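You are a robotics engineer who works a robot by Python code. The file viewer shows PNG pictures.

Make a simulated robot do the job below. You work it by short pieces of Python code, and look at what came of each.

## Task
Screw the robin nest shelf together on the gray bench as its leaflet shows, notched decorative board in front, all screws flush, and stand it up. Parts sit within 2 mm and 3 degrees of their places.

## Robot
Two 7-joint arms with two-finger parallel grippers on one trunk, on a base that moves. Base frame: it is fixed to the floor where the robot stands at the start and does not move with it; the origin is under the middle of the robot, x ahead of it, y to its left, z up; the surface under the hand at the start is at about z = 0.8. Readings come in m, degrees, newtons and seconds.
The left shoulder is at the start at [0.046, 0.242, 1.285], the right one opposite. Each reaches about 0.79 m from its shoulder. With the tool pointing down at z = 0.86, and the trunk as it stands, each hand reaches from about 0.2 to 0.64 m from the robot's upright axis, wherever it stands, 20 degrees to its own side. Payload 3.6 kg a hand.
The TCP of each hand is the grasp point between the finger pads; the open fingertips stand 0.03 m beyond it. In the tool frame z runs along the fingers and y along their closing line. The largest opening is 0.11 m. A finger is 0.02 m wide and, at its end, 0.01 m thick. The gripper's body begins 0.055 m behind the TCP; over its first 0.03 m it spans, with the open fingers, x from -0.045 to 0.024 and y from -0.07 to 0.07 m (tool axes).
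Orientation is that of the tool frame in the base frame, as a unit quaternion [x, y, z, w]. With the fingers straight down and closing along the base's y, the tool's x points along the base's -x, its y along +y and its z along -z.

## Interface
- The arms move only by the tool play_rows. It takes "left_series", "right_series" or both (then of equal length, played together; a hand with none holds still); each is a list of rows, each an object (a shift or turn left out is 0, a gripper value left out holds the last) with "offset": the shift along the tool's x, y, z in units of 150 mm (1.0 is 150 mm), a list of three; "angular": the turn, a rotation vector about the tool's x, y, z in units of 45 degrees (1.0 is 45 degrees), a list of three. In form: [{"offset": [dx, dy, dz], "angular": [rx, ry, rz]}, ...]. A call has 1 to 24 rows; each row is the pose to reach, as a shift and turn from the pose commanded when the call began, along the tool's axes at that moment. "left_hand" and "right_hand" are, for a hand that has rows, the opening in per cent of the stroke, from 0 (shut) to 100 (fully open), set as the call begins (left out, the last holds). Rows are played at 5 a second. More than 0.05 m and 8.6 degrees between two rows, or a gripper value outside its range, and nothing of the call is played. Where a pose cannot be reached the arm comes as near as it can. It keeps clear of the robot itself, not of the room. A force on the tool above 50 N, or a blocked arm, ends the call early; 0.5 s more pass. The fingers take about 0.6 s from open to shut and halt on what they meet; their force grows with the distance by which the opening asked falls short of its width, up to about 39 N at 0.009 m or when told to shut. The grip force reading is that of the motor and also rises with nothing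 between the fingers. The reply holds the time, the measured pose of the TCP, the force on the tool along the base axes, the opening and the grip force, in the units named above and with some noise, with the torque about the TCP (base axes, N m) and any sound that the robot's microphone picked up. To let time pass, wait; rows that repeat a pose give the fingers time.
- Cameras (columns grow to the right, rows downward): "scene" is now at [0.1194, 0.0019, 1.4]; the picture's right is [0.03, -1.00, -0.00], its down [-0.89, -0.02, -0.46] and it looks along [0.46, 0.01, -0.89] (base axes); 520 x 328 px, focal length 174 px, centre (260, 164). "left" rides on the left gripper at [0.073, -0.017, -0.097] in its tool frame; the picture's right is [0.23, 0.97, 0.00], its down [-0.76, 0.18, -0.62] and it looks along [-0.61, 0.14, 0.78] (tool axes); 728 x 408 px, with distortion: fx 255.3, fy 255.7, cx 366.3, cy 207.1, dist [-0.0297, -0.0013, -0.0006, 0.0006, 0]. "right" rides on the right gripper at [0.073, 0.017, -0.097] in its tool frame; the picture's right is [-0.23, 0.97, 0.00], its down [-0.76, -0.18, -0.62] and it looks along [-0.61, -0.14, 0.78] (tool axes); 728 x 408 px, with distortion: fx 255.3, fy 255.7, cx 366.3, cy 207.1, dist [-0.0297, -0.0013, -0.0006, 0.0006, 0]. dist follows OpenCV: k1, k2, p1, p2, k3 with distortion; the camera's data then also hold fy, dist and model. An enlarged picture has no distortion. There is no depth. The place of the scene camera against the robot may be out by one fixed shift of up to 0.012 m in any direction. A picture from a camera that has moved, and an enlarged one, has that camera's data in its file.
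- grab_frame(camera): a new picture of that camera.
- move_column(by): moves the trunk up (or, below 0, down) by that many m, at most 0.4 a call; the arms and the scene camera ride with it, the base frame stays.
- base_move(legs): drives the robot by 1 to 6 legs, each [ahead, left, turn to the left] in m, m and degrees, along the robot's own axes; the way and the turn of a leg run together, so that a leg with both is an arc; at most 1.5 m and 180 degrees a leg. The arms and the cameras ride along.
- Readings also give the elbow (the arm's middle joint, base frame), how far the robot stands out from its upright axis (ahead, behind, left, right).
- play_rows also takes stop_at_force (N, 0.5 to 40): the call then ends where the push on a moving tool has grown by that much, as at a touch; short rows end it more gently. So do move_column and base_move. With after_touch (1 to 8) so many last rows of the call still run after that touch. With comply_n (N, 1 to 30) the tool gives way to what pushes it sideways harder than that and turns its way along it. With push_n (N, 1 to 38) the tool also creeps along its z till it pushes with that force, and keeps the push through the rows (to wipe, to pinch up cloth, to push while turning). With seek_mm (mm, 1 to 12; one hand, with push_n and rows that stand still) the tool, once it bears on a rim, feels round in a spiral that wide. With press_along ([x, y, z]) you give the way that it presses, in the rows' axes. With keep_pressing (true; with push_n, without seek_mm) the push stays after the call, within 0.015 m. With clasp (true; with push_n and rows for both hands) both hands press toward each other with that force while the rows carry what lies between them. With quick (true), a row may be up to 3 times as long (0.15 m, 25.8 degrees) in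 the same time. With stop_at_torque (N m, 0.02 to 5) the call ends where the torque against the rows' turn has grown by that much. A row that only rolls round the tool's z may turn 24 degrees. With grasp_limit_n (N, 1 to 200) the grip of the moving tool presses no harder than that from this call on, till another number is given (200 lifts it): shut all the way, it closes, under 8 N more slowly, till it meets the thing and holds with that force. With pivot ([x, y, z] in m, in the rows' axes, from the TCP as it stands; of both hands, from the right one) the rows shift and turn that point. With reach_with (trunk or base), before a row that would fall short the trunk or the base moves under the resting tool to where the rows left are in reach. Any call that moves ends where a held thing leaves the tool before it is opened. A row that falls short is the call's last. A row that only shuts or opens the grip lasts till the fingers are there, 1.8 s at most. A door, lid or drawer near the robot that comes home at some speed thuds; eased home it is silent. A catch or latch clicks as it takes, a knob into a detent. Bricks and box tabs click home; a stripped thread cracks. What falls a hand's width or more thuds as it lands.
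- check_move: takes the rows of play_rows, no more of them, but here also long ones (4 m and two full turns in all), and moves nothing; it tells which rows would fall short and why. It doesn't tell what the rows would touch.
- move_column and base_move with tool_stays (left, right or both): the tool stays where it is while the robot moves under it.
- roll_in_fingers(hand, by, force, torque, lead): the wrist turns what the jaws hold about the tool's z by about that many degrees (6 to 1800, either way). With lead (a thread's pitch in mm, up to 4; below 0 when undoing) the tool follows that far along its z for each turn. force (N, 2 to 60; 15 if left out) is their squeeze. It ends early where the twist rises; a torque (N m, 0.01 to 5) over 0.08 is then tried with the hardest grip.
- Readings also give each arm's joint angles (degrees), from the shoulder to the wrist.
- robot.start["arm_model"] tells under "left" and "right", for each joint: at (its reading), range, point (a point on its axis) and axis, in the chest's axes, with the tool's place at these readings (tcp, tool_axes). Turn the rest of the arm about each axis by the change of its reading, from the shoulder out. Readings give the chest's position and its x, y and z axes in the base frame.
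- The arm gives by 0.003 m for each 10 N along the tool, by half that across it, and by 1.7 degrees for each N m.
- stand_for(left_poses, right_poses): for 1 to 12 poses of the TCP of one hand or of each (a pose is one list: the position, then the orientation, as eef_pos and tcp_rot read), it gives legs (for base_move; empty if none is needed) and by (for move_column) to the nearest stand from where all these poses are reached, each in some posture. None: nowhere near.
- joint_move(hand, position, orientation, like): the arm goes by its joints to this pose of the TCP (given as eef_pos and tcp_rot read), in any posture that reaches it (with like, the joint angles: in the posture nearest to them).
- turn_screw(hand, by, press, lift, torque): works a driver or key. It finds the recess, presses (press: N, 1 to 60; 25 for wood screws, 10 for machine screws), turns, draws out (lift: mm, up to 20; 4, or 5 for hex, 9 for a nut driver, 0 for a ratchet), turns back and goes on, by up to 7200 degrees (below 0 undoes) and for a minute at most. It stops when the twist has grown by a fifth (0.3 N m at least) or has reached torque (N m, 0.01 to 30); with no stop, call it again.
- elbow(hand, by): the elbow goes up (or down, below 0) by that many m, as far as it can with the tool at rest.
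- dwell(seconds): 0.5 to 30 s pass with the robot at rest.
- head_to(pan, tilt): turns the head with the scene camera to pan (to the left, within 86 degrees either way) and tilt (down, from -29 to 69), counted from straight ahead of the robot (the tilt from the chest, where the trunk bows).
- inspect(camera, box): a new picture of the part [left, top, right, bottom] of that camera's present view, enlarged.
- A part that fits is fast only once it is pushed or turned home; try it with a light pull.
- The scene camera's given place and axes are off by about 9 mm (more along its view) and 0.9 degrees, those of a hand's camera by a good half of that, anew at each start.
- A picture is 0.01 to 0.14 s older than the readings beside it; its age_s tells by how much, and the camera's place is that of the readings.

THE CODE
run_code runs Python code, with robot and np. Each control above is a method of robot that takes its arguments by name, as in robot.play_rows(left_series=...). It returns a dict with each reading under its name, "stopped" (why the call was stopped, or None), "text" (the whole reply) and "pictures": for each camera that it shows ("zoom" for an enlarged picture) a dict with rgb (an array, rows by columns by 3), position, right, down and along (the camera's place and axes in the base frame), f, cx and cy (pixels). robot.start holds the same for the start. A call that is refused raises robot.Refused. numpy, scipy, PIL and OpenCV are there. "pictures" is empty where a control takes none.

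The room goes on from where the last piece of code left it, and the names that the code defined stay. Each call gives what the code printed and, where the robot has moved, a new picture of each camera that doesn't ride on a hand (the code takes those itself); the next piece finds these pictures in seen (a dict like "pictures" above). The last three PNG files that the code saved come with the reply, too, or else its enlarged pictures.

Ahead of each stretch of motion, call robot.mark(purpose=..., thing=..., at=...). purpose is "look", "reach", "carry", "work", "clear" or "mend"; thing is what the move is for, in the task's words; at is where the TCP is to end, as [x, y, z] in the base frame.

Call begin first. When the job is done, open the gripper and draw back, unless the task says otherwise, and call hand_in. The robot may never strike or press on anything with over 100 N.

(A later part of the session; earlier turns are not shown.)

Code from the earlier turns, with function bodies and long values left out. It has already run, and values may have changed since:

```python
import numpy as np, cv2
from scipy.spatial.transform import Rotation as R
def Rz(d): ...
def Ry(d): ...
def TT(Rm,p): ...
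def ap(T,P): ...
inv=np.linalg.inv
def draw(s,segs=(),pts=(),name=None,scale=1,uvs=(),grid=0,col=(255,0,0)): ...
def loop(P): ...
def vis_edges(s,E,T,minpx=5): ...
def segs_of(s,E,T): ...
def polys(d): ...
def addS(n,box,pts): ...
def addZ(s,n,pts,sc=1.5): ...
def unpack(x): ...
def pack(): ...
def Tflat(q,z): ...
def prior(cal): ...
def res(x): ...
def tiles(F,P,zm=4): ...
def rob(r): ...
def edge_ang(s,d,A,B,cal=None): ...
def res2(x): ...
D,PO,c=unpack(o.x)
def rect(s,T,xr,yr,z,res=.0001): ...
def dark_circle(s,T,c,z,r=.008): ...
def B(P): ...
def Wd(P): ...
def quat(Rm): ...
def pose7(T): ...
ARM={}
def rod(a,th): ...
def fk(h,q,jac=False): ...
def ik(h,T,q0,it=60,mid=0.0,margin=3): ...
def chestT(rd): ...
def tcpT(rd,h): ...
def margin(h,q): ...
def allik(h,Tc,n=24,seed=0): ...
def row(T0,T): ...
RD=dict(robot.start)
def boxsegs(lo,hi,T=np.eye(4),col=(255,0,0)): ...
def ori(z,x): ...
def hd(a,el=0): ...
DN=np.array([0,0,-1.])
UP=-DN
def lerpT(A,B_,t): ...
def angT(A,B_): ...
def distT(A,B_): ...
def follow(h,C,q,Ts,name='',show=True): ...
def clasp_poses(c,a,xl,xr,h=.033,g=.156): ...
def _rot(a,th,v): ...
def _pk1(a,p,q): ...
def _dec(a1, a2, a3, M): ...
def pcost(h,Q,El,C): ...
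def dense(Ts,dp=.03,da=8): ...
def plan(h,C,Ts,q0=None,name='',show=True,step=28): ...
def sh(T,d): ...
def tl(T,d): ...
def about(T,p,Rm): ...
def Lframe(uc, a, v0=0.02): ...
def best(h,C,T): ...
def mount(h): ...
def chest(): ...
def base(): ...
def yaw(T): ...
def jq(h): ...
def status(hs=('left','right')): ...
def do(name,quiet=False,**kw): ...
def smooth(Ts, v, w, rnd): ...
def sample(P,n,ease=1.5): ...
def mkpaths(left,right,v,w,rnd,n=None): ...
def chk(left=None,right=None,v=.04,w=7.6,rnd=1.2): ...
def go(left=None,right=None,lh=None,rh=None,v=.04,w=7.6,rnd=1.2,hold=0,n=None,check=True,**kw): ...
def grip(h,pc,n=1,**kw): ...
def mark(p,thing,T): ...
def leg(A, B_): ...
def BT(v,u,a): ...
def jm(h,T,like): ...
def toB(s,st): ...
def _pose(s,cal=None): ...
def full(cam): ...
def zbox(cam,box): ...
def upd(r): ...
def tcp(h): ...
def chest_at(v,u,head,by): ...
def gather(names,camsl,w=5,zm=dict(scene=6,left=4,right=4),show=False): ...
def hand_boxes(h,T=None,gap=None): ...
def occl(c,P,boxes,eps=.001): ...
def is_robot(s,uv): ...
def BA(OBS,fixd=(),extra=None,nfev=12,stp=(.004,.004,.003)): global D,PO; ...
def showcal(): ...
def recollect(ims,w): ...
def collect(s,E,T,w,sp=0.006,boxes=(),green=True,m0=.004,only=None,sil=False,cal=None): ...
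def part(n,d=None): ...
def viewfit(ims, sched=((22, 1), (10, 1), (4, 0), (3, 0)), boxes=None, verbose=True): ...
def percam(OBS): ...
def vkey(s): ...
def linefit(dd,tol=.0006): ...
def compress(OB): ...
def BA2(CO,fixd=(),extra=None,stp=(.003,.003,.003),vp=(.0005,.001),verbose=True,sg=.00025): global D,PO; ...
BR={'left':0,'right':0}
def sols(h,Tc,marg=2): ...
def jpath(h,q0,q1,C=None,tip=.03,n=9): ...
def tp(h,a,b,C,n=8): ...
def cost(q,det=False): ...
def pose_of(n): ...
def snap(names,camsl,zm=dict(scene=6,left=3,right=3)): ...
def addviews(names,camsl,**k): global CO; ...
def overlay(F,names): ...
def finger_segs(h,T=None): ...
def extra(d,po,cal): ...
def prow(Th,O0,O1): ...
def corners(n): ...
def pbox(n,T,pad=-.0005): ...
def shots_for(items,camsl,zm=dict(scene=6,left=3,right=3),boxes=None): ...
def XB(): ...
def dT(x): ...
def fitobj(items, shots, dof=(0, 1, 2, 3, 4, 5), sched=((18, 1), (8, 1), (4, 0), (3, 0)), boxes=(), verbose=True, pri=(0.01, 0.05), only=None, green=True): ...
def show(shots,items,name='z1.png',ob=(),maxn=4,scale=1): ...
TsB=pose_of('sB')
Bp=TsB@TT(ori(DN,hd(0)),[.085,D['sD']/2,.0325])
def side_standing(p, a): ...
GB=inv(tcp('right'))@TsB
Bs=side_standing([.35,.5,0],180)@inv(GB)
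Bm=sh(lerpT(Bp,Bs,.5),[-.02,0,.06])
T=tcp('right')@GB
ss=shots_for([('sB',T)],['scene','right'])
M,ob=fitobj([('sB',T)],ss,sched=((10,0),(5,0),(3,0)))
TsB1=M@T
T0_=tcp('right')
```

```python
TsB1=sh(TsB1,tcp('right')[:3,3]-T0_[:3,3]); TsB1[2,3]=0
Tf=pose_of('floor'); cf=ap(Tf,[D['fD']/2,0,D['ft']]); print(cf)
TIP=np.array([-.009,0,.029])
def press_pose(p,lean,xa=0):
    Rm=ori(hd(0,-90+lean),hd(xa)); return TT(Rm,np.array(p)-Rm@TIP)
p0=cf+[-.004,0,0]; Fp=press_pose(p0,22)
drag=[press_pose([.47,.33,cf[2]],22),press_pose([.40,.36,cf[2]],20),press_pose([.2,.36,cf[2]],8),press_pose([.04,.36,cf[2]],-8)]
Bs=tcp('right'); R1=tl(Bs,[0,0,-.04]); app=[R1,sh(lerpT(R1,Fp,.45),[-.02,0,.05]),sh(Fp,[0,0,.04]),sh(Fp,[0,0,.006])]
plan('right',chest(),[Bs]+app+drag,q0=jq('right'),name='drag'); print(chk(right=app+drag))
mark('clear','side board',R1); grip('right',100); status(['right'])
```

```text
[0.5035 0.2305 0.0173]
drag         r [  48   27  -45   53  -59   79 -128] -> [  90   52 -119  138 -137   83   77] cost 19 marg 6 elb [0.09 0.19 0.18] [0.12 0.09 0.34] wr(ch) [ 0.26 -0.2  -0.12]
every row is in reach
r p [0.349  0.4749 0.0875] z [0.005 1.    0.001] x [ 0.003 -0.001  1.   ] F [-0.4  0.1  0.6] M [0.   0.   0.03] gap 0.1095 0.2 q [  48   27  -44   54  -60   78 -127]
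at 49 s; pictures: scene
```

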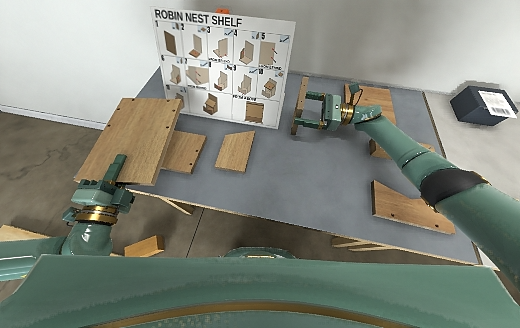

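```python
src14=r'''
def boxpts(lo,hi,sp=.012):
    g=[np.linspace(a,b,max(2,int((b-a)/sp)+2)) for a,b in zip(lo,hi)]; P=np.stack(np.meshgrid(*g,indexing='ij'),-1).reshape(-1,3)
    return P[(np.isclose(P,lo)|np.isclose(P,hi)).any(1)]
def hand_pts(h,gap):
    g=gap/2; sy=-1 if h=='left' else 1; th=np.linspace(0,2*np.pi,16,endpoint=False)
    ring=lambda r,z:np.c_[r*np.cos(th),r*np.sin(th),np.full(16,z)]
    yy=max(.058,g+.016)
    return {'fing':np.r_[boxpts([-.01,g,0],[.01,g+.01,.03]),boxpts([-.01,-g-.01,0],[.01,-g,.03]),boxpts([-.012,g,-.055],[.012,g+.016,.005]),boxpts([-.012,-g-.016,-.055],[.012,-g,.005])],
      'body':np.r_[boxpts([-.045,-yy,-.085],[.024,yy,-.055]),boxpts([-.03,-.058,-.11],[.026,.058,-.085])],
      'cam':boxpts([.055,sy*.019-.017,-.13],[.098,sy*.019+.017,-.087]),
      'wrist':np.r_[ring(.04,-.12),ring(.04,-.14),ring(.045,-.165),ring(.055,-.19),ring(.055,-.21)]}
def sdf(P,box):
    T,lo,hi=box; Q=ap(inv(T),P); d=np.maximum(np.array(lo)-Q,Q-np.array(hi)); return np.linalg.norm(np.maximum(d,0),axis=1)+np.minimum(d.max(1),0)
OBJ={}
I4=np.eye(4)
def obstacles(skip=()):
    o={'bench':(I4,[0,0,-.03],[.64,1.135,0]),'apron':(I4,[.02,0,-.1],[.64,1.135,0]),'bench2':(I4,[0,-1,-.03],[.64,0,0]),'wall':(I4,[.655,-1,-1],[1,2,1]),'rack':(I4,[.03,-.33,0],[.2,-.03,.19]),
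       'leaflet':(TT(Ry(30.3),[.314,0,0]),[0,.554,0],[.004,.976,.304]),'leaflet2':(I4,[.45,.554,0],[.508,.976,.15]),'stand':(I4,[.548,.666,0],[.618,.87,.07])}
    for n,T in OBJ.items():
        for i,b in enumerate(pboxes(n,T)): o[n+(str(i) if i else '')]=b
    return {k:v for k,v in o.items() if not any(k.startswith(s) for s in skip)}
def pboxes(n,T):
    if n[:2] in('sA','sB'):
        a=np.degrees(np.arctan2(D['sH']-D['sh'],D['sD'])); L=np.hypot(D['sH']-D['sh'],D['sD'])
        return [(T,[0,0,0],[D['sh'],D['sD'],D['st']]),(T@TT(Rz(a),[D['sH'],0,0]),[-.04,.016,0],[0,L,D['st']]),(T,[0,0,0],[D['sH']-.004,.012,D['st']])]
    return [pbox(n,T,0)]
def clear(h,Ts,gap=None,held=None,skip=(),start=True,top=4,other=True,extra={}):
    gap=RD[h+'_finger_gap'] if gap is None else gap; pts=hand_pts(h,gap); pts.update(held or {}); ob=obstacles(skip); ob.update(extra)
    if other:
        oh='left' if h=='right' else 'right'
        for i,b in enumerate(hand_boxes(oh)+[(tcp(oh),[.05,-.04,-.13],[.1,.04,-.085])]): ob[f'{oh}{i}']=b
    P=smooth(([tcp(h)] if start else [])+list(Ts),.04,7.6,1.2)[::3] if (start or len(Ts)>1) else []
    P=P+[Ts[-1]]; res={}
    for i,T in enumerate(P):
        for a,p in pts.items():
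            Q=ap(T,p)
            for b,box in ob.items():
                d=sdf(Q,box).min()
                if d<res.get((a,b),(9,))[0]: res[a,b]=(d,i/max(1,len(P)-1))
    print('clear',h[0],[f'{a}-{b} {d*1e3:.0f}@{t:.2f}' for (a,b),(d,t) in sorted(res.items(),key=lambda x:x[1][0])[:top]])
def held_pts(n,G): return ap(G,np.concatenate([np.linspace(e[0],e[1],14) for e in part(n)]))
'''
open('mot.py','a').write(src14); exec(src14)
OBJ.update({n:pose_of(n) for n in('floor','roof','sA','front','block')}); OBJ['sB']=TsB1
clear('right',app,top=6); clear('right',[app[-1]]+drag,start=False,skip=('floor',),top=5)
go(right=app,rnd=.8); status(['right'])
ss=shots_for([('floor',Tf)],['right','scene']); M,ob=fitobj([('floor',Tf)],ss,dof=(0,1,5),sched=((6,0),(3,0)))
F=full('right'); draw(F,segs_of(F,part('floor'),Tf),name='z1.png')
```

```text
clear r ['fing-floor 5@0.98', 'wrist-block 6@0.05', 'fing-sB 7@0.00', 'fing-sB2 7@0.00', 'fing-sB1 16@0.00', 'fing-bench 22@0.98']
clear r ['fing-bench 14@1.00', 'fing-apron 14@1.00', 'fing-front 46@0.98', 'fing-block 53@0.56', 'fing-sB 59@0.49']
r p [0.4961 0.2301 0.052 ] z [ 0.373  0.001 -0.928] x [ 0.928 -0.001  0.373] F [-0.2  0.6 -0.2] M [-0.02  0.01 -0.01] gap 0.1095 0.1 q [  80   36  -83   44 -124   65    4]
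fit ['floor'] 168 med mm 0.15 inl 0.84 d [-1.3  0.6  0. ] [0. 0. 0.] sd [0.2 0.1 2.3]
at 53 s; pictures: scene, z1.png
```

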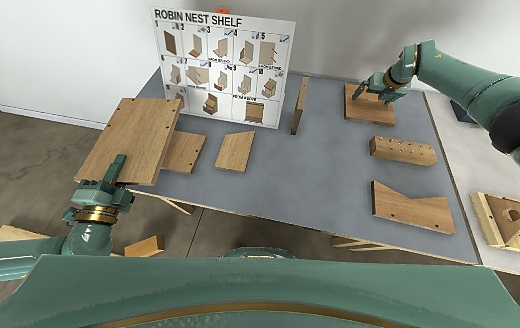

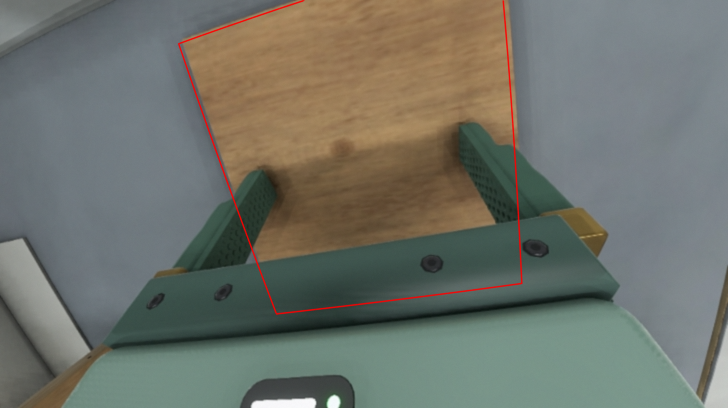

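```python
mark('carry','floor board',drag[-1])
def pushgo(h,Ts,N,dirn=DN,**kw):
    pa=(tcp(h)[:3,:3].T@dirn).round(4).tolist(); return go(**{h:Ts},push_n=N,press_along=pa,check=False,**kw)
pushgo('right',[sh(tcp('right'),[0,0,-.005])],9,n=3); status(['right'])
dz=ap(tcp('right'),TIP)[2]-cf[2]; print(dz)
pushgo('right',[sh(T,[0,0,dz]) for T in drag[:2]],9,v=.025); status(['right'])
```

```text
r p [0.4965 0.2329 0.0516] z [ 0.381  0.    -0.924] x [ 0.924 -0.001  0.381] F [-0.4  0.  12.3] M [-0.05  0.01 -0.02] gap 0.1094 0.1 q [  79   36  -82   44 -124   64    4]
0.004025307953753832
r p [0.3998 0.3578 0.0512] z [ 0.35   0.    -0.937] x [0.937 0.    0.35 ] F [3.6 0.1 6. ] M [-0.08 -0.12  0.02] gap 0.1094 0.0 q [  80   40  -90   81 -142   77   38]
at 56 s; pictures: scene
```

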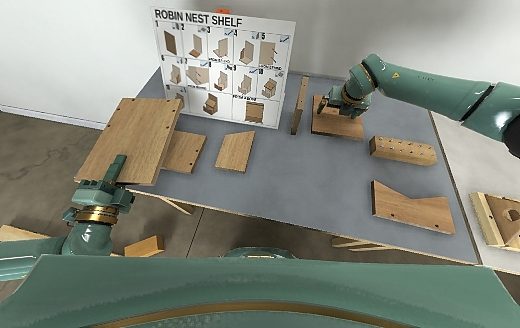

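```python
T=sh(Tf,[.40-p0[0],.36-p0[1],0]); ss=shots_for([('floor',T)],['scene']); M,ob=fitobj([('floor',T)],ss,dof=(0,1,5),sched=((16,1),(6,0),(3,0))); Tf1=M@T; show(ss,[('floor',Tf1)],ob=ob)
c1=ap(Tf1,[D['fD']/2,0,0]); tipn=ap(tcp('right'),TIP); print(c1,yaw(Tf1),tipn)
off=tipn-c1
if abs(c1[1]-.36)<.012 and abs(yaw(Tf1)+90)<5:
    dr=[press_pose([.2,tipn[1],tipn[2]],8),press_pose([.038+off[0],tipn[1],tipn[2]-.001],-5)]
    print(chk(right=dr)); pushgo('right',dr,9,v=.03); status(['right'])
```

```text
fit ['floor'] 154 med mm 0.10 inl 0.96 d [ 9.1 -9.5  0. ] [0.   0.   1.48] sd [0.2 0.3 2.8]
[0.4131 0.3505 0.    ] -88.62372720844847 [0.4015 0.3578 0.0208]
every row is in reach
r p [0.0325 0.3587 0.0343] z [-0.098  0.001 -0.995] x [ 0.995  0.002 -0.098] F [ 0.3 -0.1  0.5] M [0.01 0.   0.02] gap 0.1095 0.0 q [  66   55  -98  142 -154  100   69]
at 59 s; pictures: scene, z1.png
```

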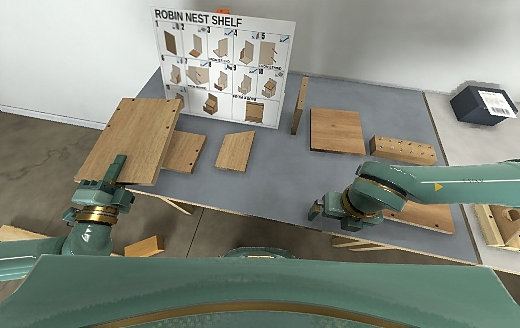

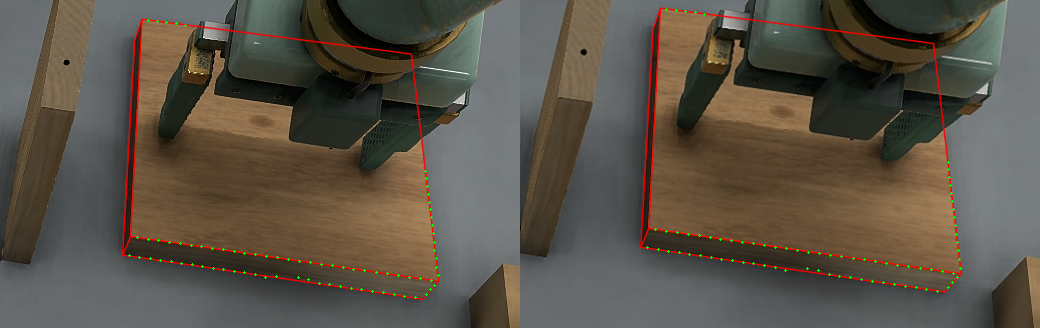

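```python
P=np.array([Fs_.hit(q,D['ft']) for Fs_ in [full('scene')] for q in [(311,108),(358,112),(366,154),(309,149)]]); print(P)
T=sh(Tf1,P.mean(0)-ap(Tf1,[D['fD']/2,0,D['ft']])); ss=shots_for([('floor',T)],['scene']); M,ob=fitobj([('floor',T)],ss,dof=(0,1,5),sched=((16,1),(6,0),(3,0))); Tf1=M@T; show(ss,[('floor',Tf1)],ob=ob)
OBJ['floor']=Tf1; c1=ap(Tf1,[D['fD']/2,0,0]); print(c1,yaw(Tf1))
def hook_pose(p,lean=15):
    Rm=ori(hd(0,-90+lean),hd(0)); return TT(Rm,np.array(p)-Rm@[-.01,0,.03])
far=c1[0]+D['fW']/2
Hk=hook_pose([far+.012,c1[1]+.003,.005]); app=[sh(tcp('right'),[.01,0,.04]),sh(Hk,[-.02,0,.05]),sh(Hk,[.002,0,.03]),Hk]
pull=[hook_pose([.3,.355,.005]),hook_pose([.131+.003,.355,.005])]
clear('right',app); clear('right',[Hk]+pull,start=False,skip=('floor',)); print(chk(right=app+pull))
```

```text
[[0.4254 0.4464 0.0173]
 [0.4416 0.2748 0.0173]
 [0.2596 0.2597 0.0173]
 [0.2408 0.4403 0.0173]]
fit ['floor'] 318 med mm 0.14 inl 0.99 d [ 2.3 -2.2  0. ] [0.   0.   2.65] sd [0.1 0.1 1.6]
[ 0.3441  0.3532 -0.    ] -85.97628518037028
clear r ['fing-bench 3@0.00', 'fing-apron 3@0.00', 'fing-floor 5@1.00', 'fing-front 48@0.00']
clear r ['fing-bench 5@0.04', 'fing-apron 5@0.04', 'fing-front 40@1.00', 'fing-block 48@0.56']
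every row is in reach
at 59 s; pictures: scene, z1.png
```

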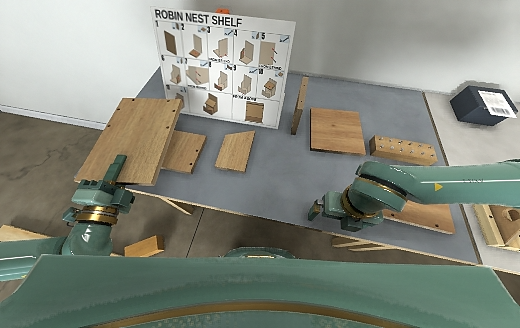

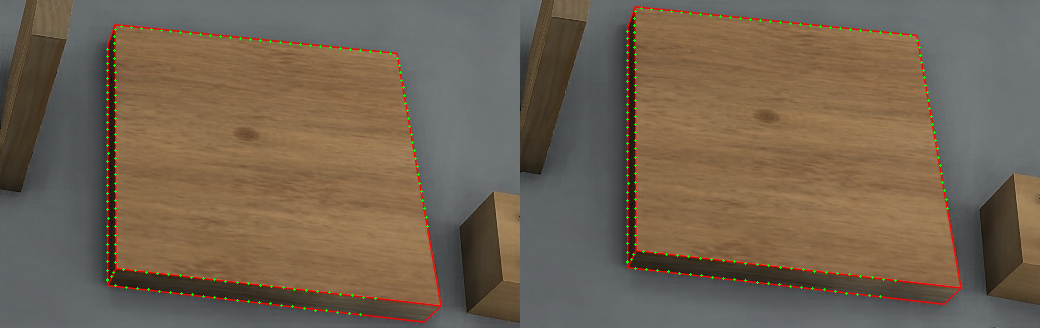

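```python
pull=[hook_pose([.3,.362,.005]),hook_pose([.134,.362,.005])]
mark('mend','floor board',Hk); go(right=app,rnd=.7); status(['right'])
mark('carry','floor board',pull[-1]); go(right=pull,v=.028); status(['right'])
T=TT(Rz(-90),[.039,.359+D['fD']/2,0]); ss=shots_for([('floor',T)],['scene']); M,ob=fitobj([('floor',T)],ss,dof=(0,1,5),sched=((12,0),(6,0),(3,0))); Tf1=M@T; show(ss,[('floor',Tf1)],ob=ob); print(ap(Tf1,corners('floor'))[::2])
```

```text
r p [0.4509 0.3559 0.0369] z [ 0.253  0.002 -0.967] x [ 0.967 -0.001  0.253] F [ 0.5  0.5 -0.8] M [ 0.   -0.02  0.02] gap 0.1095 0.0 q [  80   28  -85   55 -133   77   19]
r p [0.1346 0.363  0.0348] z [ 0.262  0.001 -0.965] x [ 0.965 -0.002  0.262] F [ 1.6 -0.8  1.4] M [ 0.03 -0.   -0.03] gap 0.1094 0.0 q [  88   51 -119  136 -164   88   82]
fit ['floor'] 103 med mm 0.10 inl 0.77 d [2.9 4.4 0. ] [ 0.    0.   -0.07] sd [1.  0.1 2.9]
[[-0.0501  0.4501  0.    ]
 [-0.0503  0.2769  0.    ]
 [ 0.1339  0.2767  0.    ]
 [ 0.1341  0.4499  0.    ]]
at 66 s; pictures: scene, z1.png
```

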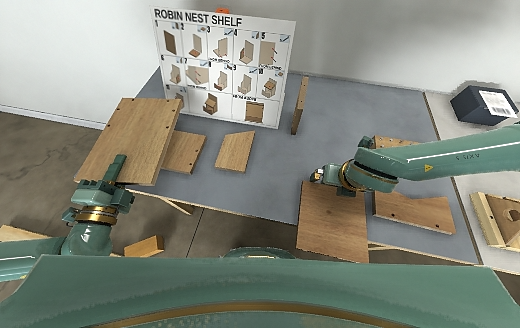

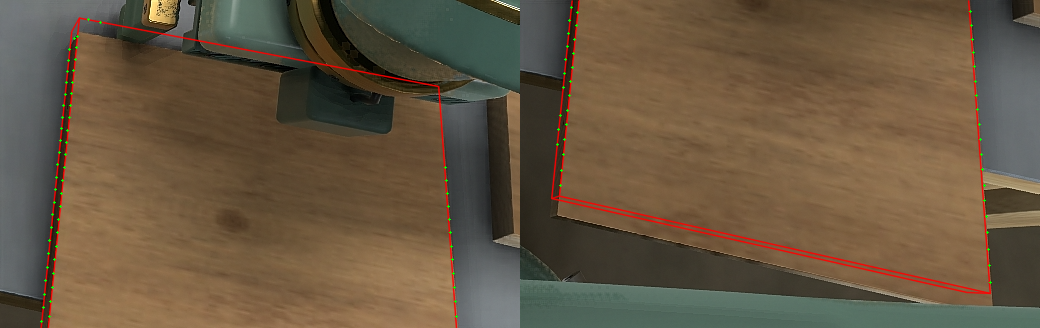

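```python
T=sh(Tf1,[-.009,0,0]); M,ob=fitobj([('floor',T)],ss,dof=(0,1,5),sched=((6,0),(3,0))); Tf1=M@T; show(ss,[('floor',Tf1)],ob=ob); P=ap(Tf1,corners('floor'))[::2]; print(P); OBJ['floor']=Tf1
ne=(P[0]+P[1])/2
Tr=tcp('right'); lift=[sh(Tr,[.012,0,.003]),sh(Tr,[.02,0,.05]),TT(ori(hd(0,-70),hd(0)),[.2,.25,.12])]
print(chk(right=lift)); p=plan('right',chest(),[Tr]+lift,q0=jq('right'))
for S3 in [(-.42,.6,0),(-.4,.64,10),(-.46,.58,10)]:
  C3=chest_at(*S3,-.1); st=BT(*S3)@inv(base())@lift[-1]; print(S3,st[:3,3])
  for xg in (90,-90):
    Fg=TT(ori(hd(0),hd(xg)),ne+[.022,0,.009]); Fs=TT(ori(hd(0),UP),[.075,.3,.087]); m=TT(ori(hd(0,-30),hd(xg*.8)),[-.08,.35,.08])
    plan('right',C3,[st,m,tl(Fg,[0,0,-.07]),Fg,sh(Fg,[0,0,.05]),sh(Fs,[0,0,.03]),Fs,tl(Fs,[0,0,-.07])],q0=p[-1],name=f' fl grip {xg}')
```

```text
fit ['floor'] 106 med mm 0.11 inl 0.92 d [1.5 0.  0. ] [ 0.  0. -0.] sd [0.8 0.1 2.7]
[[-0.0576  0.4501  0.    ]
 [-0.0578  0.2769  0.    ]
 [ 0.1263  0.2767  0.    ]
 [ 0.1266  0.4499  0.    ]]
every row is in reach
             r [  97   47 -129  135 -161   82   90] -> [  98   79 -109  136 -149   83   51] cost 25 marg 3 elb [0.13 0.11 0.36] [0.01 0.   0.37] wr(ch) [ 0.28 -0.32 -0.05]
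(-0.42, 0.6, 0) [-0.0272  0.2706  0.12  ]
 fl grip 90 r no solution at 3 / 39 [-0.04  0.29  0.11] L=0.249
 fl grip -90 r no solution at 4 / 38 [-0.046  0.299  0.105] L=0.246
(-0.4, 0.64, 10) [0.044  0.3838 0.12  ]
 fl grip 90 r no solution at 3 / 39 [0.013 0.375 0.11 ] L=0.239
 fl grip -90 r no solution at 3 / 39 [0.013 0.375 0.11 ] L=0.245
(-0.46, 0.58, 10) [-0.016   0.3238  0.12  ]
 fl grip 90 r no solution at 4 / 39 [-0.037  0.333  0.107] L=0.243
 fl grip -90 r no solution at 4 / 39 [-0.037  0.333  0.107] L=0.247
at 66 s; pictures: scene, z1.png
```

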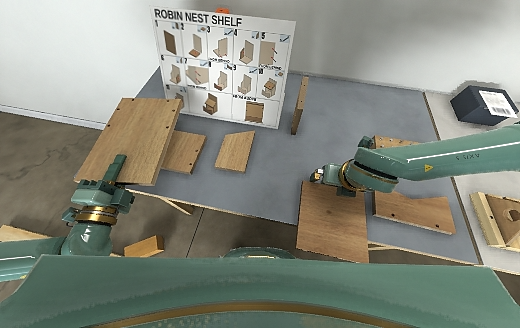

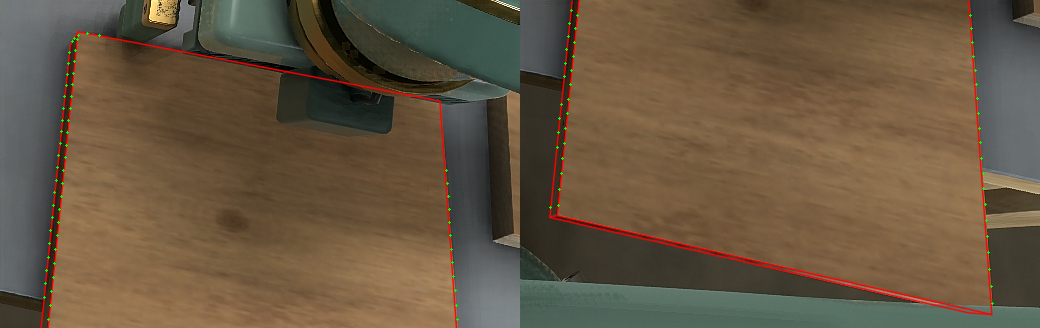

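```python
lift=[sh(Tr,[.012,0,.003]),sh(Tr,[.02,0,.05]),TT(ori(hd(20,-65),hd(0)),[.2,.36,.1])]
p0_=plan('right',chest(),[Tr]+lift,q0=jq('right')); print(chk(right=lift))
S3=(-.45,.6,5); C3=chest_at(*S3,-.1); BR['right']=-1
for xg in (90,-90):
    Fg=TT(ori(hd(0),hd(xg)),ne+[.021,0,.009]); Fs=TT(ori(hd(0),UP),[.075,.3,.087]); pre=sh(Fg,[-.075,0,.01])
    p=plan('right',C3,[pre,Fg,sh(Fg,[0,0,.05]),sh(Fs,[0,0,.03]),Fs,tl(Fs,[0,0,-.07])],name=f' fl grip {xg}')
    jpath('right',p0_[-1],p[0],C3,n=7)
BR['right']=0
```

```text
r [  97   47 -129  135 -161   82   90] -> [  98   59 -116  135 -157   77   79] cost 21 marg 3 elb [0.13 0.11 0.36] [0.09 0.06 0.37] wr(ch) [ 0.29 -0.24 -0.07]
every row is in reach
 fl grip 90  r [ -11   50  -54  115  -66  -84 -128] -> [-18  42 -14 120 -65 -42 -61] cost 4 marg 24 elb [-0.4   0.14  0.17] [-0.42  0.15  0.16] wr(ch) [ 0.23 -0.32 -0.27]
   [-0.01  0.42  0.08] z [ 0.41  0.11 -0.9 ] wr [-0.1   0.39  0.27] el [-0.16  0.13  0.37]
   [-0.07  0.51  0.04] z [ 0.16  0.51 -0.84] wr [-0.11  0.4   0.23] el [-0.16  0.13  0.32]
   [-0.12  0.59  0.06] z [ 0.05  0.83 -0.55] wr [-0.13  0.41  0.18] el [-0.18  0.14  0.27]
   [-0.11  0.62  0.09] z [ 0.19  0.96 -0.18] wr [-0.16  0.41  0.13] el [-0.22  0.14  0.22]
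   [-0.08  0.59  0.1 ] z [0.53 0.84 0.06] wr [-0.19  0.4   0.09] el [-0.27  0.14  0.19]
   [-0.05  0.49  0.07] z [0.87 0.49 0.1 ] wr [-0.24  0.39  0.05] el [-0.33  0.14  0.17]
   [-0.08  0.36  0.02] z [ 1.  0. -0.] wr [-0.3   0.36  0.02] el [-0.4   0.14  0.17]
 fl grip -90 r [ -4  52 -63 115 -61 -90  55] -> [ 25  69 -75 120 -41 -85 -32] cost 4 marg 24 elb [-0.37  0.13  0.18] [-0.29  0.09  0.26] wr(ch) [ 0.23 -0.32 -0.27]
   [-0.01  0.42  0.08] z [ 0.41  0.11 -0.9 ] wr [-0.1   0.39  0.27] el [-0.16  0.13  0.37]
   [-0.08  0.51  0.04] z [ 0.16  0.51 -0.84] wr [-0.11  0.4   0.23] el [-0.16  0.13  0.32]
   [-0.12  0.59  0.06] z [ 0.04  0.83 -0.55] wr [-0.13  0.4   0.18] el [-0.18  0.13  0.27]
   [-0.11  0.61  0.09] z [ 0.2   0.96 -0.18] wr [-0.16  0.4   0.13] el [-0.22  0.14  0.23]
   [-0.07  0.58  0.1 ] z [0.54 0.84 0.06] wr [-0.19  0.39  0.09] el [-0.26  0.14  0.2 ]
   [-0.05  0.49  0.07] z [0.88 0.48 0.09] wr [-0.24  0.38  0.05] el [-0.32  0.13  0.18]
   [-0.08  0.36  0.02] z [ 1. -0.  0.] wr [-0.3   0.36  0.02] el [-0.37  0.13  0.18]
at 66 s; pictures: scene
```

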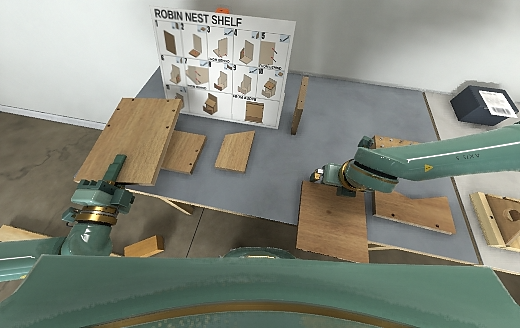

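```python
Fg=TT(ori(hd(0),hd(-90)),ne+[.021,0,.009]); pre=sh(Fg,[-.07,0,.003])
mark('clear','floor board',lift[-1]); lift[-1]=TT(ori(hd(25,-60),hd(0)),[.2,.36,.1]); go(right=lift,rh=50,rnd=.6)
mark('reach','floor board',Fg)
do('base_move',legs=[leg(base(),BT(*S3))]); status(); print(base()[:3,3],yaw(base()))
Fs=TT(ori(hd(0),UP),[.075,.3,.087]); rest=[Fg,sh(Fg,[0,0,.05]),sh(Fs,[0,0,.03]),Fs]
cands={}
for a,el in((75,-35),(60,-30),(45,-25),(60,-45),(80,-20)):
    for u in (.38,.46):
        m=TT(ori(hd(a,el),hd(a-90,25)),[-.09,u,.075]); m2=TT(ori(hd(a*.35,el*.25),hd(a*.35-90,8)),[-.125,(u+.363*2)/3,.035])
        cands[a,el,u]=[m,m2,pre]; print(a,el,u,chk(right=[m,m2,pre]+rest)[:170])
```

```text
l p [-0.148   0.9862  0.0988] z [ 0.996  0.092 -0.016] x [-0.092  0.996  0.001] F [ 0.7  0.2 -3.8] M [-0.04  0.34 -0.02] gap 0.0173 38.9 q [  33   81 -100  128  -49  -96   72]
r p [-0.0212  0.4138  0.0995] z [ 0.468  0.174 -0.867] x [ 0.88  -0.178  0.44 ] F [ 0.5 -0.1 -0.6] M [-0.    0.02 -0.01] gap 0.0547 0.1 q [  91   64 -111  137 -163   74   81]
[-0.4533  0.5992 -0.7979] 5.8038463330062084
75 -35 0.38 every row is in reach
75 -35 0.46 every row is in reach
60 -30 0.38 right hand would fall short: row 5 (row 5: joint 5 at its end (1 is at the shoulder); short by 0.022 m and 11.0 degrees; another posture of the arm reaches the last pose;
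60 -30 0.46 every row is in reach
45 -25 0.38 right hand would fall short: row 2, 3 (row 2: joint 5 at its end (1 is at the shoulder); short by 0.013 m and 7.0 degrees; another posture of the arm reaches the last pos
45 -25 0.46 right hand would fall short: row 2, 3, 4, 5, 6, 7, 8, 9, 10, 11, 12, 13, 14, 15, 16, 17, 18, 19, 20, 21, 22, 23, 24 (row 2: joint 5 at its end (1 is at the shoulder); sho
60 -45 0.38 right hand would fall short: row 5 (row 5: joint 5 at its end (1 is at the shoulder); short by 0.013 m and 10.0 degrees; another posture of the arm reaches the last pose;
60 -45 0.46 every row is in reach
80 -20 0.38 right hand would fall short: row 4 (row 4: the arm can't take that pose from this posture; short by 0.003 m and 2.0 degrees; another posture of the arm reaches the last p
80 -20 0.46 every row is in reach
at 69 s; pictures: scene
```

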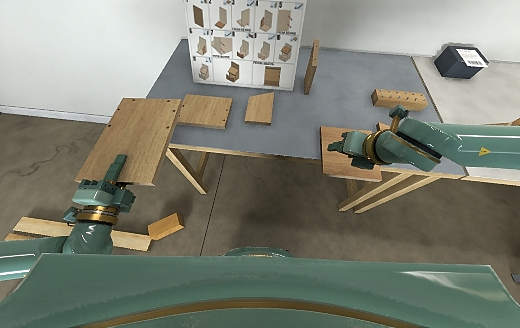

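```python
pth=cands[75,-35,.46]; clear('right',pth+[Fg])
go(right=pth); status(['right'])
ss=shots_for([('floor',Tf1)],['scene','right']); M,ob=fitobj([('floor',Tf1)],ss,dof=(0,1,5),sched=((6,0),(3,0))); show(ss,[('floor',M@Tf1)],ob=ob)
```

```text
clear r ['fing-bench 7@1.00', 'fing-floor 15@0.92', 'fing-apron 27@1.00', 'body-floor 34@1.00']
r p [-0.1081  0.3621  0.0112] z [1.    0.005 0.003] x [ 0.005 -1.     0.002] F [ 0.2 -0.9  0. ] M [-0.02 -0.    0.  ] gap 0.0547 0.1 q [ -36   10   -6  113 -133  -31   65]
fit ['floor'] 287 med mm 0.12 inl 0.94 d [0.2 0.4 0. ] [ 0.    0.   -0.04] sd [0.1 0.1 1.7]
at 74 s; pictures: scene, z1.png
```

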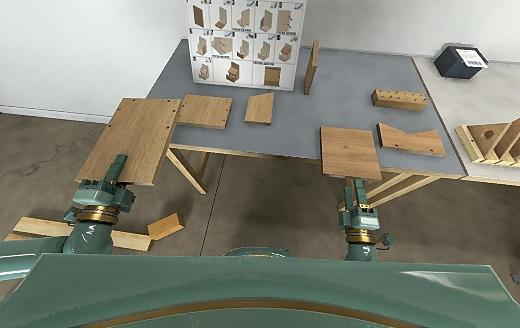

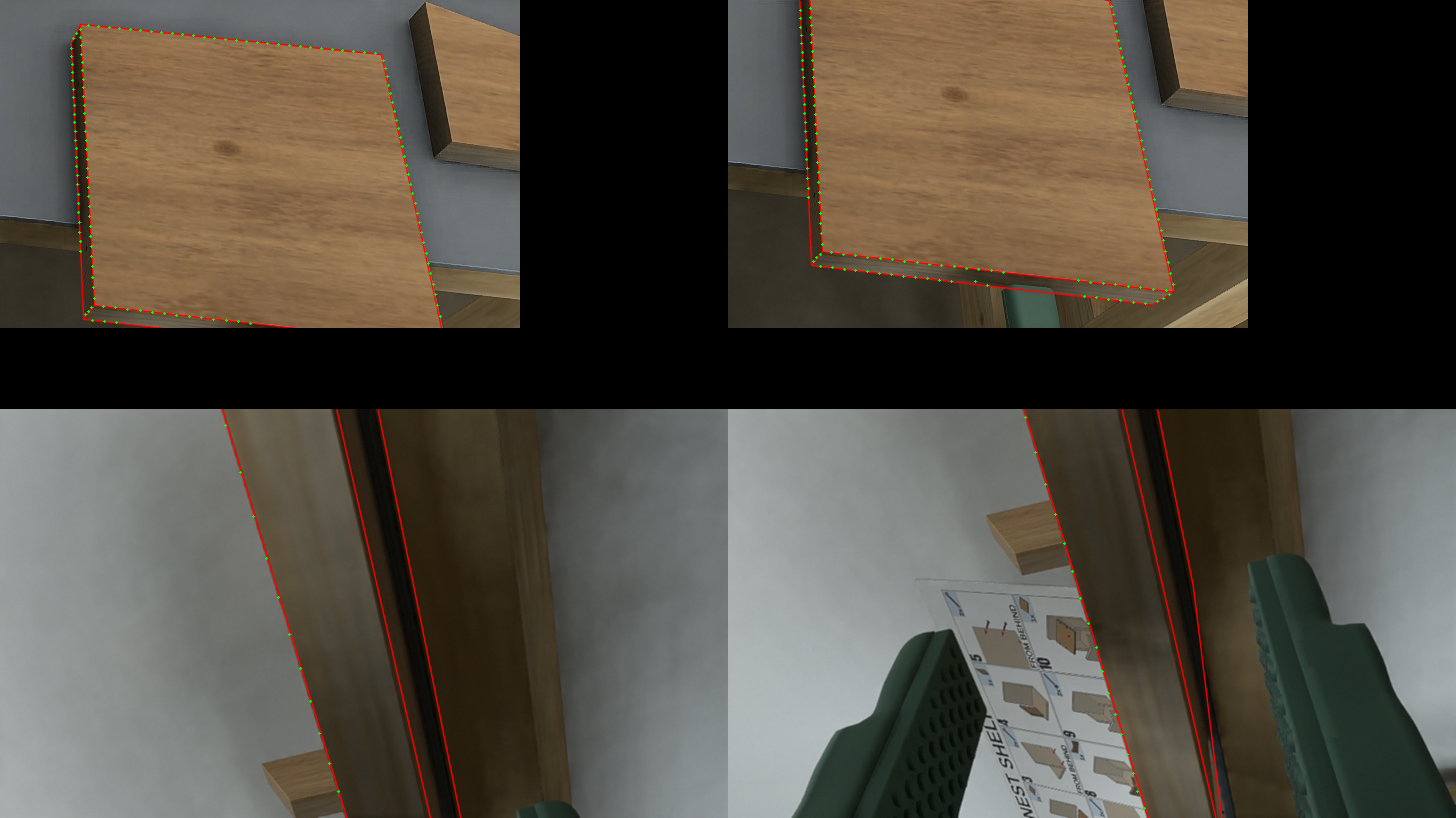

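```python
Tf1=M@Tf1; P=ap(Tf1,corners('floor'))[::2]; ne=(P[0]+P[1])/2
Fg=TT(ori(hd(0),hd(-90)),ne+[.021,0,.0095])
go(right=[Fg],v=.025); grip('right',0,n=1); status(['right'])
Fs=TT(ori(hd(0),UP),[.068,.315,D['fD']/2+.008]); GF=inv(tcp('right'))@Tf1
pth=[sh(Fg,[0,0,.035]),sh(lerpT(Fg,Fs,.45),[0,0,.05]),sh(Fs,[0,0,.02]),Fs]
clear('right',pth,held={'floor':held_pts('floor',GF)},skip=('floor',),top=6); print(chk(right=pth))
```

```text
r p [-0.0372  0.366   0.0121] z [ 1.    -0.002 -0.005] x [-0.002 -1.    -0.004] F [-0.6  0.4  1. ] M [ 0.01 -0.01 -0.02] gap 0.0175 38.8 q [ -24    6   -3  109 -131  -20   56]
clear r ['floor-bench -0@0.00', 'floor-apron -0@0.00', 'fing-bench 7@0.00', 'fing-apron 27@0.00', 'floor-front 28@0.04', 'body-bench 42@0.63']
every row is in reach
at 76 s; pictures: scene
```

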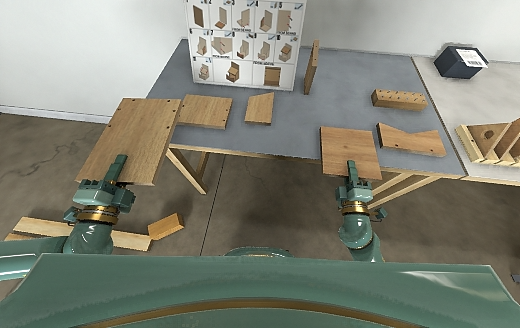

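```python
pth[-1]=sh(Fs,[0,0,.003]); mark('carry','floor board',sh(Fs,[0,0,-.008]))
go(right=pth); status(['right'])
T=tcp('right')@GF; ss=shots_for([('floor',T)],['scene','left','right']); M,ob=fitobj([('floor',T)],ss,sched=((10,0),(5,0),(3,0))); Tf2=M@T; show(ss,[('floor',Tf2)],ob=ob); print(Tf2.round(4)); print(ap(Tf2,corners('floor')).round(4))
```

```text
r p [0.0674 0.3133 0.0947] z [ 1.     0.003 -0.002] x [ 0.002 -0.003  1.   ] F [ 0.4  0.1 -1.6] M [0.01 0.12 0.01] gap 0.0175 39.0 q [  -6    0   14  114 -143   13  -39]
fit ['floor'] 200 med mm 0.15 inl 0.90 d [ 4.9  0.6 -5.6] [ 0.52 -0.15 -0.1 ] sd [0.5 0.3 0.4 2.5 2.7 2.2]
[[-0.0009  1.     -0.0057  0.1443]
 [-0.0079  0.0057  1.      0.303 ]
 [ 1.      0.001   0.0079  0.0044]
 [ 0.      0.      0.      1.    ]]
[[0.0522 0.3025 0.0043]
 [0.0521 0.3198 0.0044]
 [0.052  0.3011 0.1774]
 [0.0519 0.3184 0.1776]
 [0.2362 0.3022 0.1776]
 [0.2361 0.3194 0.1778]
 [0.2364 0.3035 0.0044]
 [0.2363 0.3208 0.0046]]
at 79 s; pictures: scene, z1.png
```

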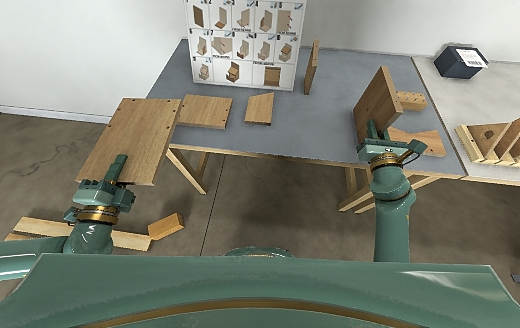

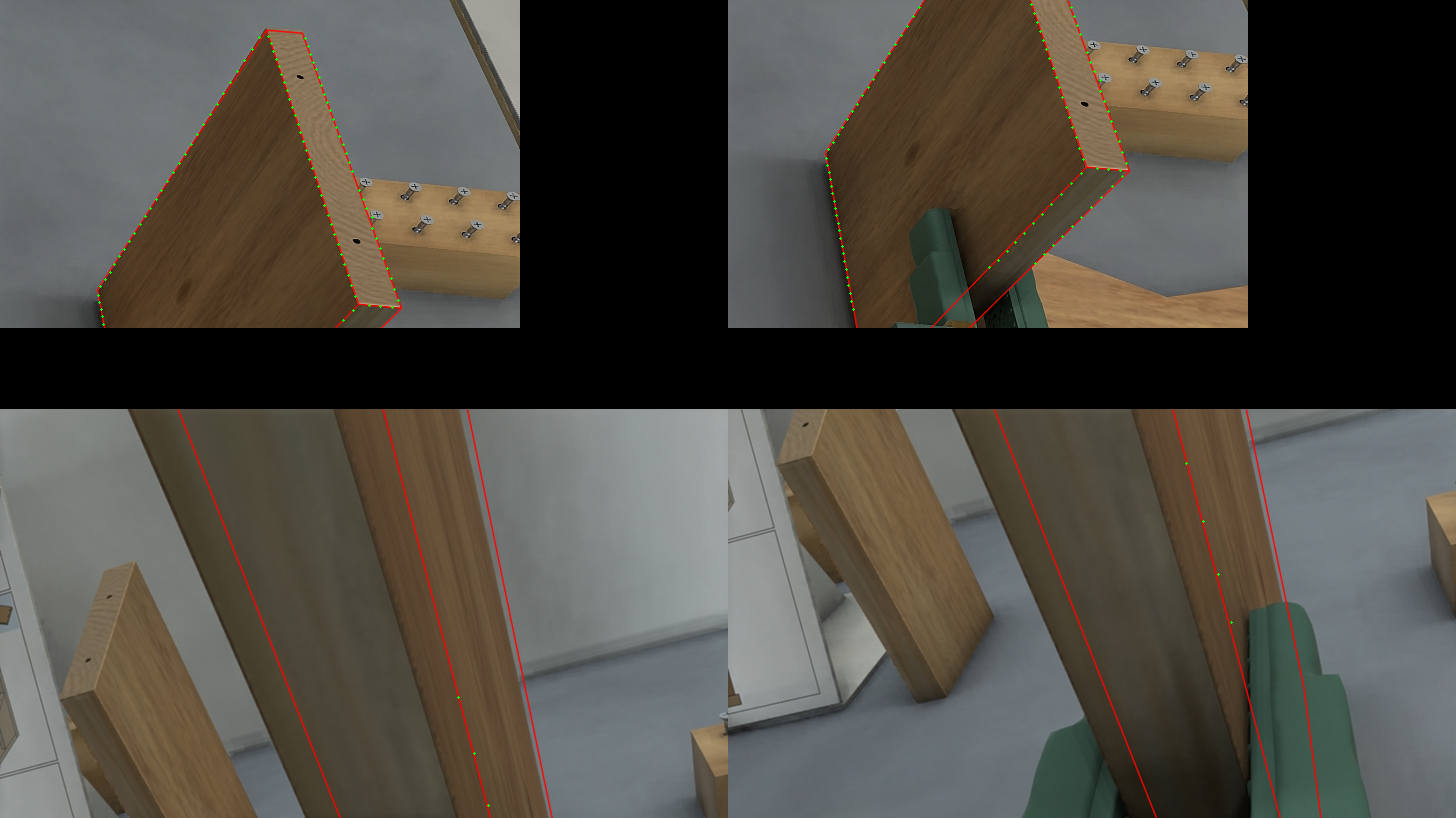

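```python
T0_=tcp('right')
r=go(right=[sh(T0_,[0,0,-.014])],v=.003,stop_at_force=3,check=False); status(['right'])
print('went',tcp('right')[:3,3]-T0_[:3,3]); print(np.degrees(R.from_matrix(tcp('right')[:3,:3]@T0_[:3,:3].T).as_rotvec()))
```

```text
[play_rows] t=81.2 STOP: stopped in row 6 (right hand): the force on the tool changed by as much as was asked; the commanded pose now lies on the row's line, as far along as the tool got stopped in row 6 (right hand): the force on the tool changed by as much as was asked; the commanded pose now lies on the row's line, as far along as the tool got
r p [0.0679 0.3138 0.0865] z [1.    0.002 0.005] x [-0.005  0.003  1.   ] F [ 0.  -0.1 -1.3] M [-0.01  0.19 -0.04] gap 0.0175 39.5 q [  -7    2   12  112 -141   10  -39]
went [ 0.0005  0.0005 -0.0082]
[-0.3641 -0.3656 -0.013 ]
at 81 s; pictures: scene
```

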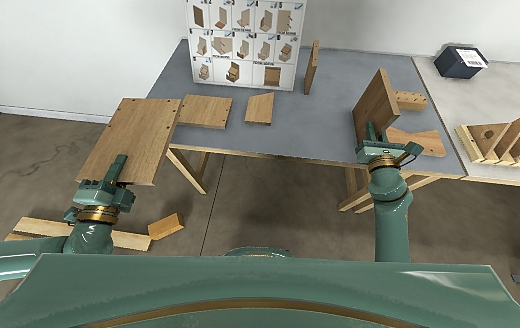

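```python
Tf2=tcp('right')@GF; Tf2=TT(ori([0,1,0],UP),[Tf2[0,3],Tf2[1,3],0]); OBJ['floor']=Tf2
Tr=tcp('right'); R1=tl(Tr,[0,0,-.075]); mark('clear','floor board',R1)
grip('right',40); go(right=[R1],v=.03,rh=70); status(['right'])
ss=shots_for([('floor',Tf2)],['scene','right']); M,ob=fitobj([('floor',Tf2)],ss,dof=(0,1,5),sched=((8,0),(5,0),(3,0))); Tf2=M@Tf2; OBJ['floor']=Tf2; show(ss,[('floor',Tf2)],ob=ob); print(ap(Tf2,corners('floor')).round(4)[[0,1,6,7]])
BR['right']=-1; S4=(-.195,.76,55); C4=chest_at(*S4,0)
Dv=TT(ori(DN,hd(180)),[.583,.81,.195]); Tv4=TT(ori(DN,hd(190)),[.33,.77,.37])
Q,El=sols('right',inv(C4)@Tv4); print(Q[::6].round(0))
p=plan('right',C4,[Tv4,sh(Dv,[-.03,0,.15]),sh(Dv,[0,0,.08]),Dv,sh(Dv,[0,0,.08]),sh(Dv,[-.07,0,.2]),sh(Dv,[-.08,0,.29]),sh(Dv,[-.25,-.03,.29])],q0=np.array([80,70,-80,100,110,-110,40.]),name='driver')
```

```text
r p [-0.0064  0.314   0.0882] z [1.    0.003 0.001] x [-0.001  0.006  1.   ] F [-0.3  0.1 -0.3] M [0.01 0.02 0.  ] gap 0.0771 0.0 q [ -21    4   11  122 -136    4  -38]
fit ['floor'] 244 med mm 0.11 inl 0.98 d [-0.4  3.3  0. ] [0.   0.   0.09] sd [0.3 0.1 1.3]
[[ 0.0477  0.3047 -0.    ]
 [ 0.0477  0.322  -0.    ]
 [ 0.2319  0.305  -0.    ]
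 [ 0.2319  0.3223 -0.    ]]
[[ -63.   88.   82.  125.  145. -130.  125.]
 [  83.  -19.   64.  125.  -31. -152.    4.]
 [ 144.  -15.  123.  125. -110.  -64.  -20.]
 [ 156.   -6.  135.  125. -131.  -51.   -9.]
 [ 166.    6.  144.  125. -159.  -43.   12.]
 [  24.  105.  -14.  125.  138. -105.  108.]
 [ 117.   92.  -97.  125.  145. -130.  125.]
 [   7.  135.  -18.  125.  143.  -67.   79.]
 [  14.  120.  -14.  125.  138.  -85.   94.]]
driver       r [  21  108  -13  125  138 -102  106] -> [ 105  -20   64  114  -54 -146   14] cost 332 marg 3 elb [0.27 0.49 0.58] [0.13 0.95 0.56] wr(ch) [ 0.28 -0.42  0.21]
at 83 s; pictures: scene, z1.png
```

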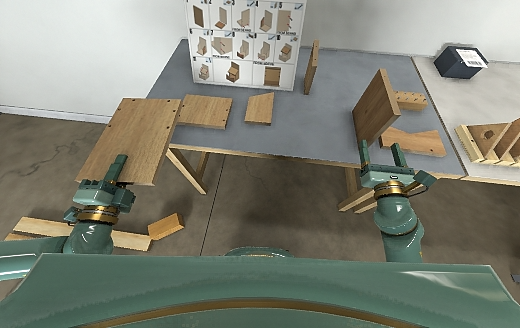

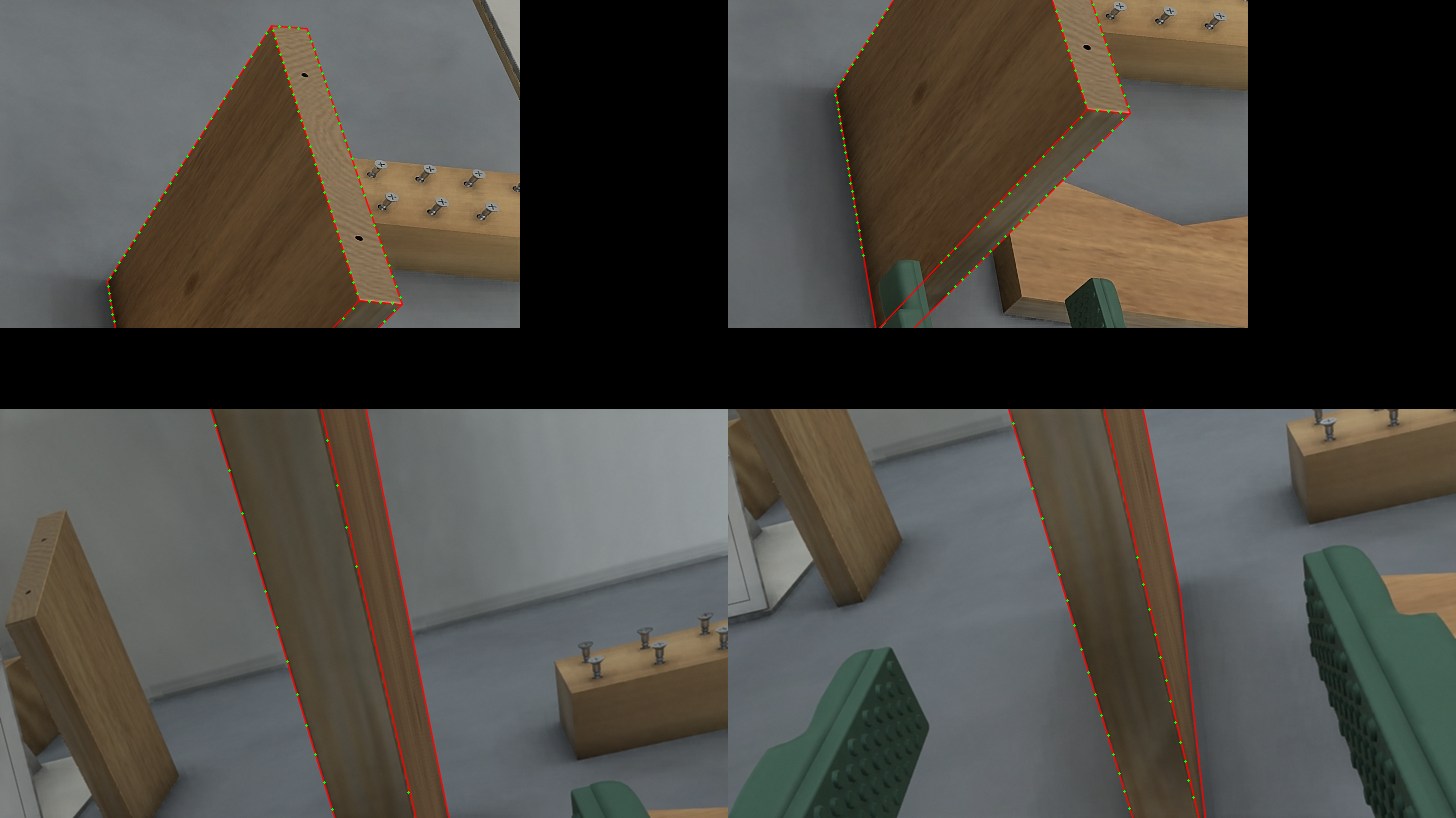

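```python
src15=r'''
def pcost(h,Q,El,C):
    m=ARM[h]; mg=np.minimum(Q-m['rng'][:,0],m['rng'][:,1]-Q); mg[:,3]=m['rng'][3,1]-Q[:,3]+20
    c=(np.maximum(0,35-mg)**2).sum(1)/400; sy=1 if h=='left' else -1
    c+=np.maximum(0,.25-sy*El[:,1])**2*400+np.maximum(0,El[:,2]-.15)**2*50+np.maximum(0,Q[:,1]-70)**2/300+np.maximum(0,Q[:,2]-40)**2/300
    eb=ap(C,El); c+=(eb[:,0]>-.08)*np.maximum(0,.2-eb[:,2])**2*300
    return c
'''
open('kin.py','a').write(src15); exec(src15)
for S4 in [(-.185,.73,55),(-.185,.73,60)]:
  C4=chest_at(*S4,0); Tv4=TT(ori(DN,hd(195)),[.38,.88,.36])
  p=plan('right',C4,[Tv4,sh(Dv,[-.03,0,.15]),sh(Dv,[0,0,.08]),Dv,sh(Dv,[0,0,.08]),sh(Dv,[-.07,0,.2]),sh(Dv,[-.08,0,.29]),sh(Dv,[-.2,.05,.29])],name='driver'); print(p[::4].round(0))
qTv=p[0]; Ch=chest_at(*base()[:2,3],yaw(base()),0); jpath('right',jq('right'),qTv,Ch,n=7)
```

```text
driver       r [ 113   66 -103  100  136 -114  111] -> [ 138   61 -115   93  158 -130  131] cost 21 marg 6 elb [0.35 0.59 0.53] [0.33 0.59 0.6 ] wr(ch) [ 0.39 -0.39  0.22]
[[ 113.   66. -103.  100.  136. -114.  111.]
 [ 108.   68.  -99.   82.  133. -116.  101.]
 [ 101.   63.  -96.   57.  129. -111.   85.]
 [  90.   57. -102.   43.  127.  -93.   69.]
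 [  97.   58. -103.   46.  130. -101.   73.]
 [ 111.   67. -101.   69.  135. -119.   97.]
 [ 127.   64. -108.   69.  149. -135.  109.]
 [ 136.   63. -114.   84.  156. -134.  124.]]
driver       r [ 124   74 -114  105  136 -113  112] -> [ 144   70 -117   97  160 -137  138] cost 28 marg 4 elb [0.35 0.59 0.53] [0.34 0.59 0.58] wr(ch) [ 0.36 -0.43  0.21]
[[ 124.   74. -114.  105.  136. -113.  112.]
 [ 119.   76. -111.   87.  133. -115.  101.]
 [ 106.   72. -102.   63.  129. -110.   86.]
 [  92.   67. -105.   51.  127.  -91.   70.]
 [  99.   69. -103.   54.  128. -101.   76.]
 [ 116.   76. -105.   75.  135. -121.  100.]
 [ 137.   72. -116.   74.  150. -138.  113.]
 [ 142.   71. -117.   89.  159. -141.  131.]]
   [0.02 0.32 0.22] z [1.   0.   0.08] wr [-0.2   0.31  0.2 ] el [-0.49  0.33  0.19]
   [0.09 0.42 0.38] z [0.87 0.13 0.47] wr [-0.1   0.39  0.28] el [-0.36  0.29  0.18]
   [0.14 0.49 0.45] z [0.87 0.24 0.44] wr [-0.05  0.44  0.35] el [-0.24  0.25  0.23]
   [0.18 0.52 0.42] z [0.94 0.33 0.07] wr [-0.02  0.45  0.41] el [-0.17  0.21  0.33]
   [0.2  0.44 0.36] z [ 0.88  0.14 -0.45] wr [0.   0.41 0.45] el [-0.15  0.16  0.43]
   [0.13 0.3  0.32] z [ 0.52 -0.13 -0.84] wr [0.01 0.33 0.51] el [-0.19  0.12  0.5 ]
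   [-0.    0.23  0.33] z [-0.  0. -1.] wr [-0.    0.23  0.55] el [-0.25  0.08  0.53]
at 83 s; pictures: none, as the robot has not moved
```

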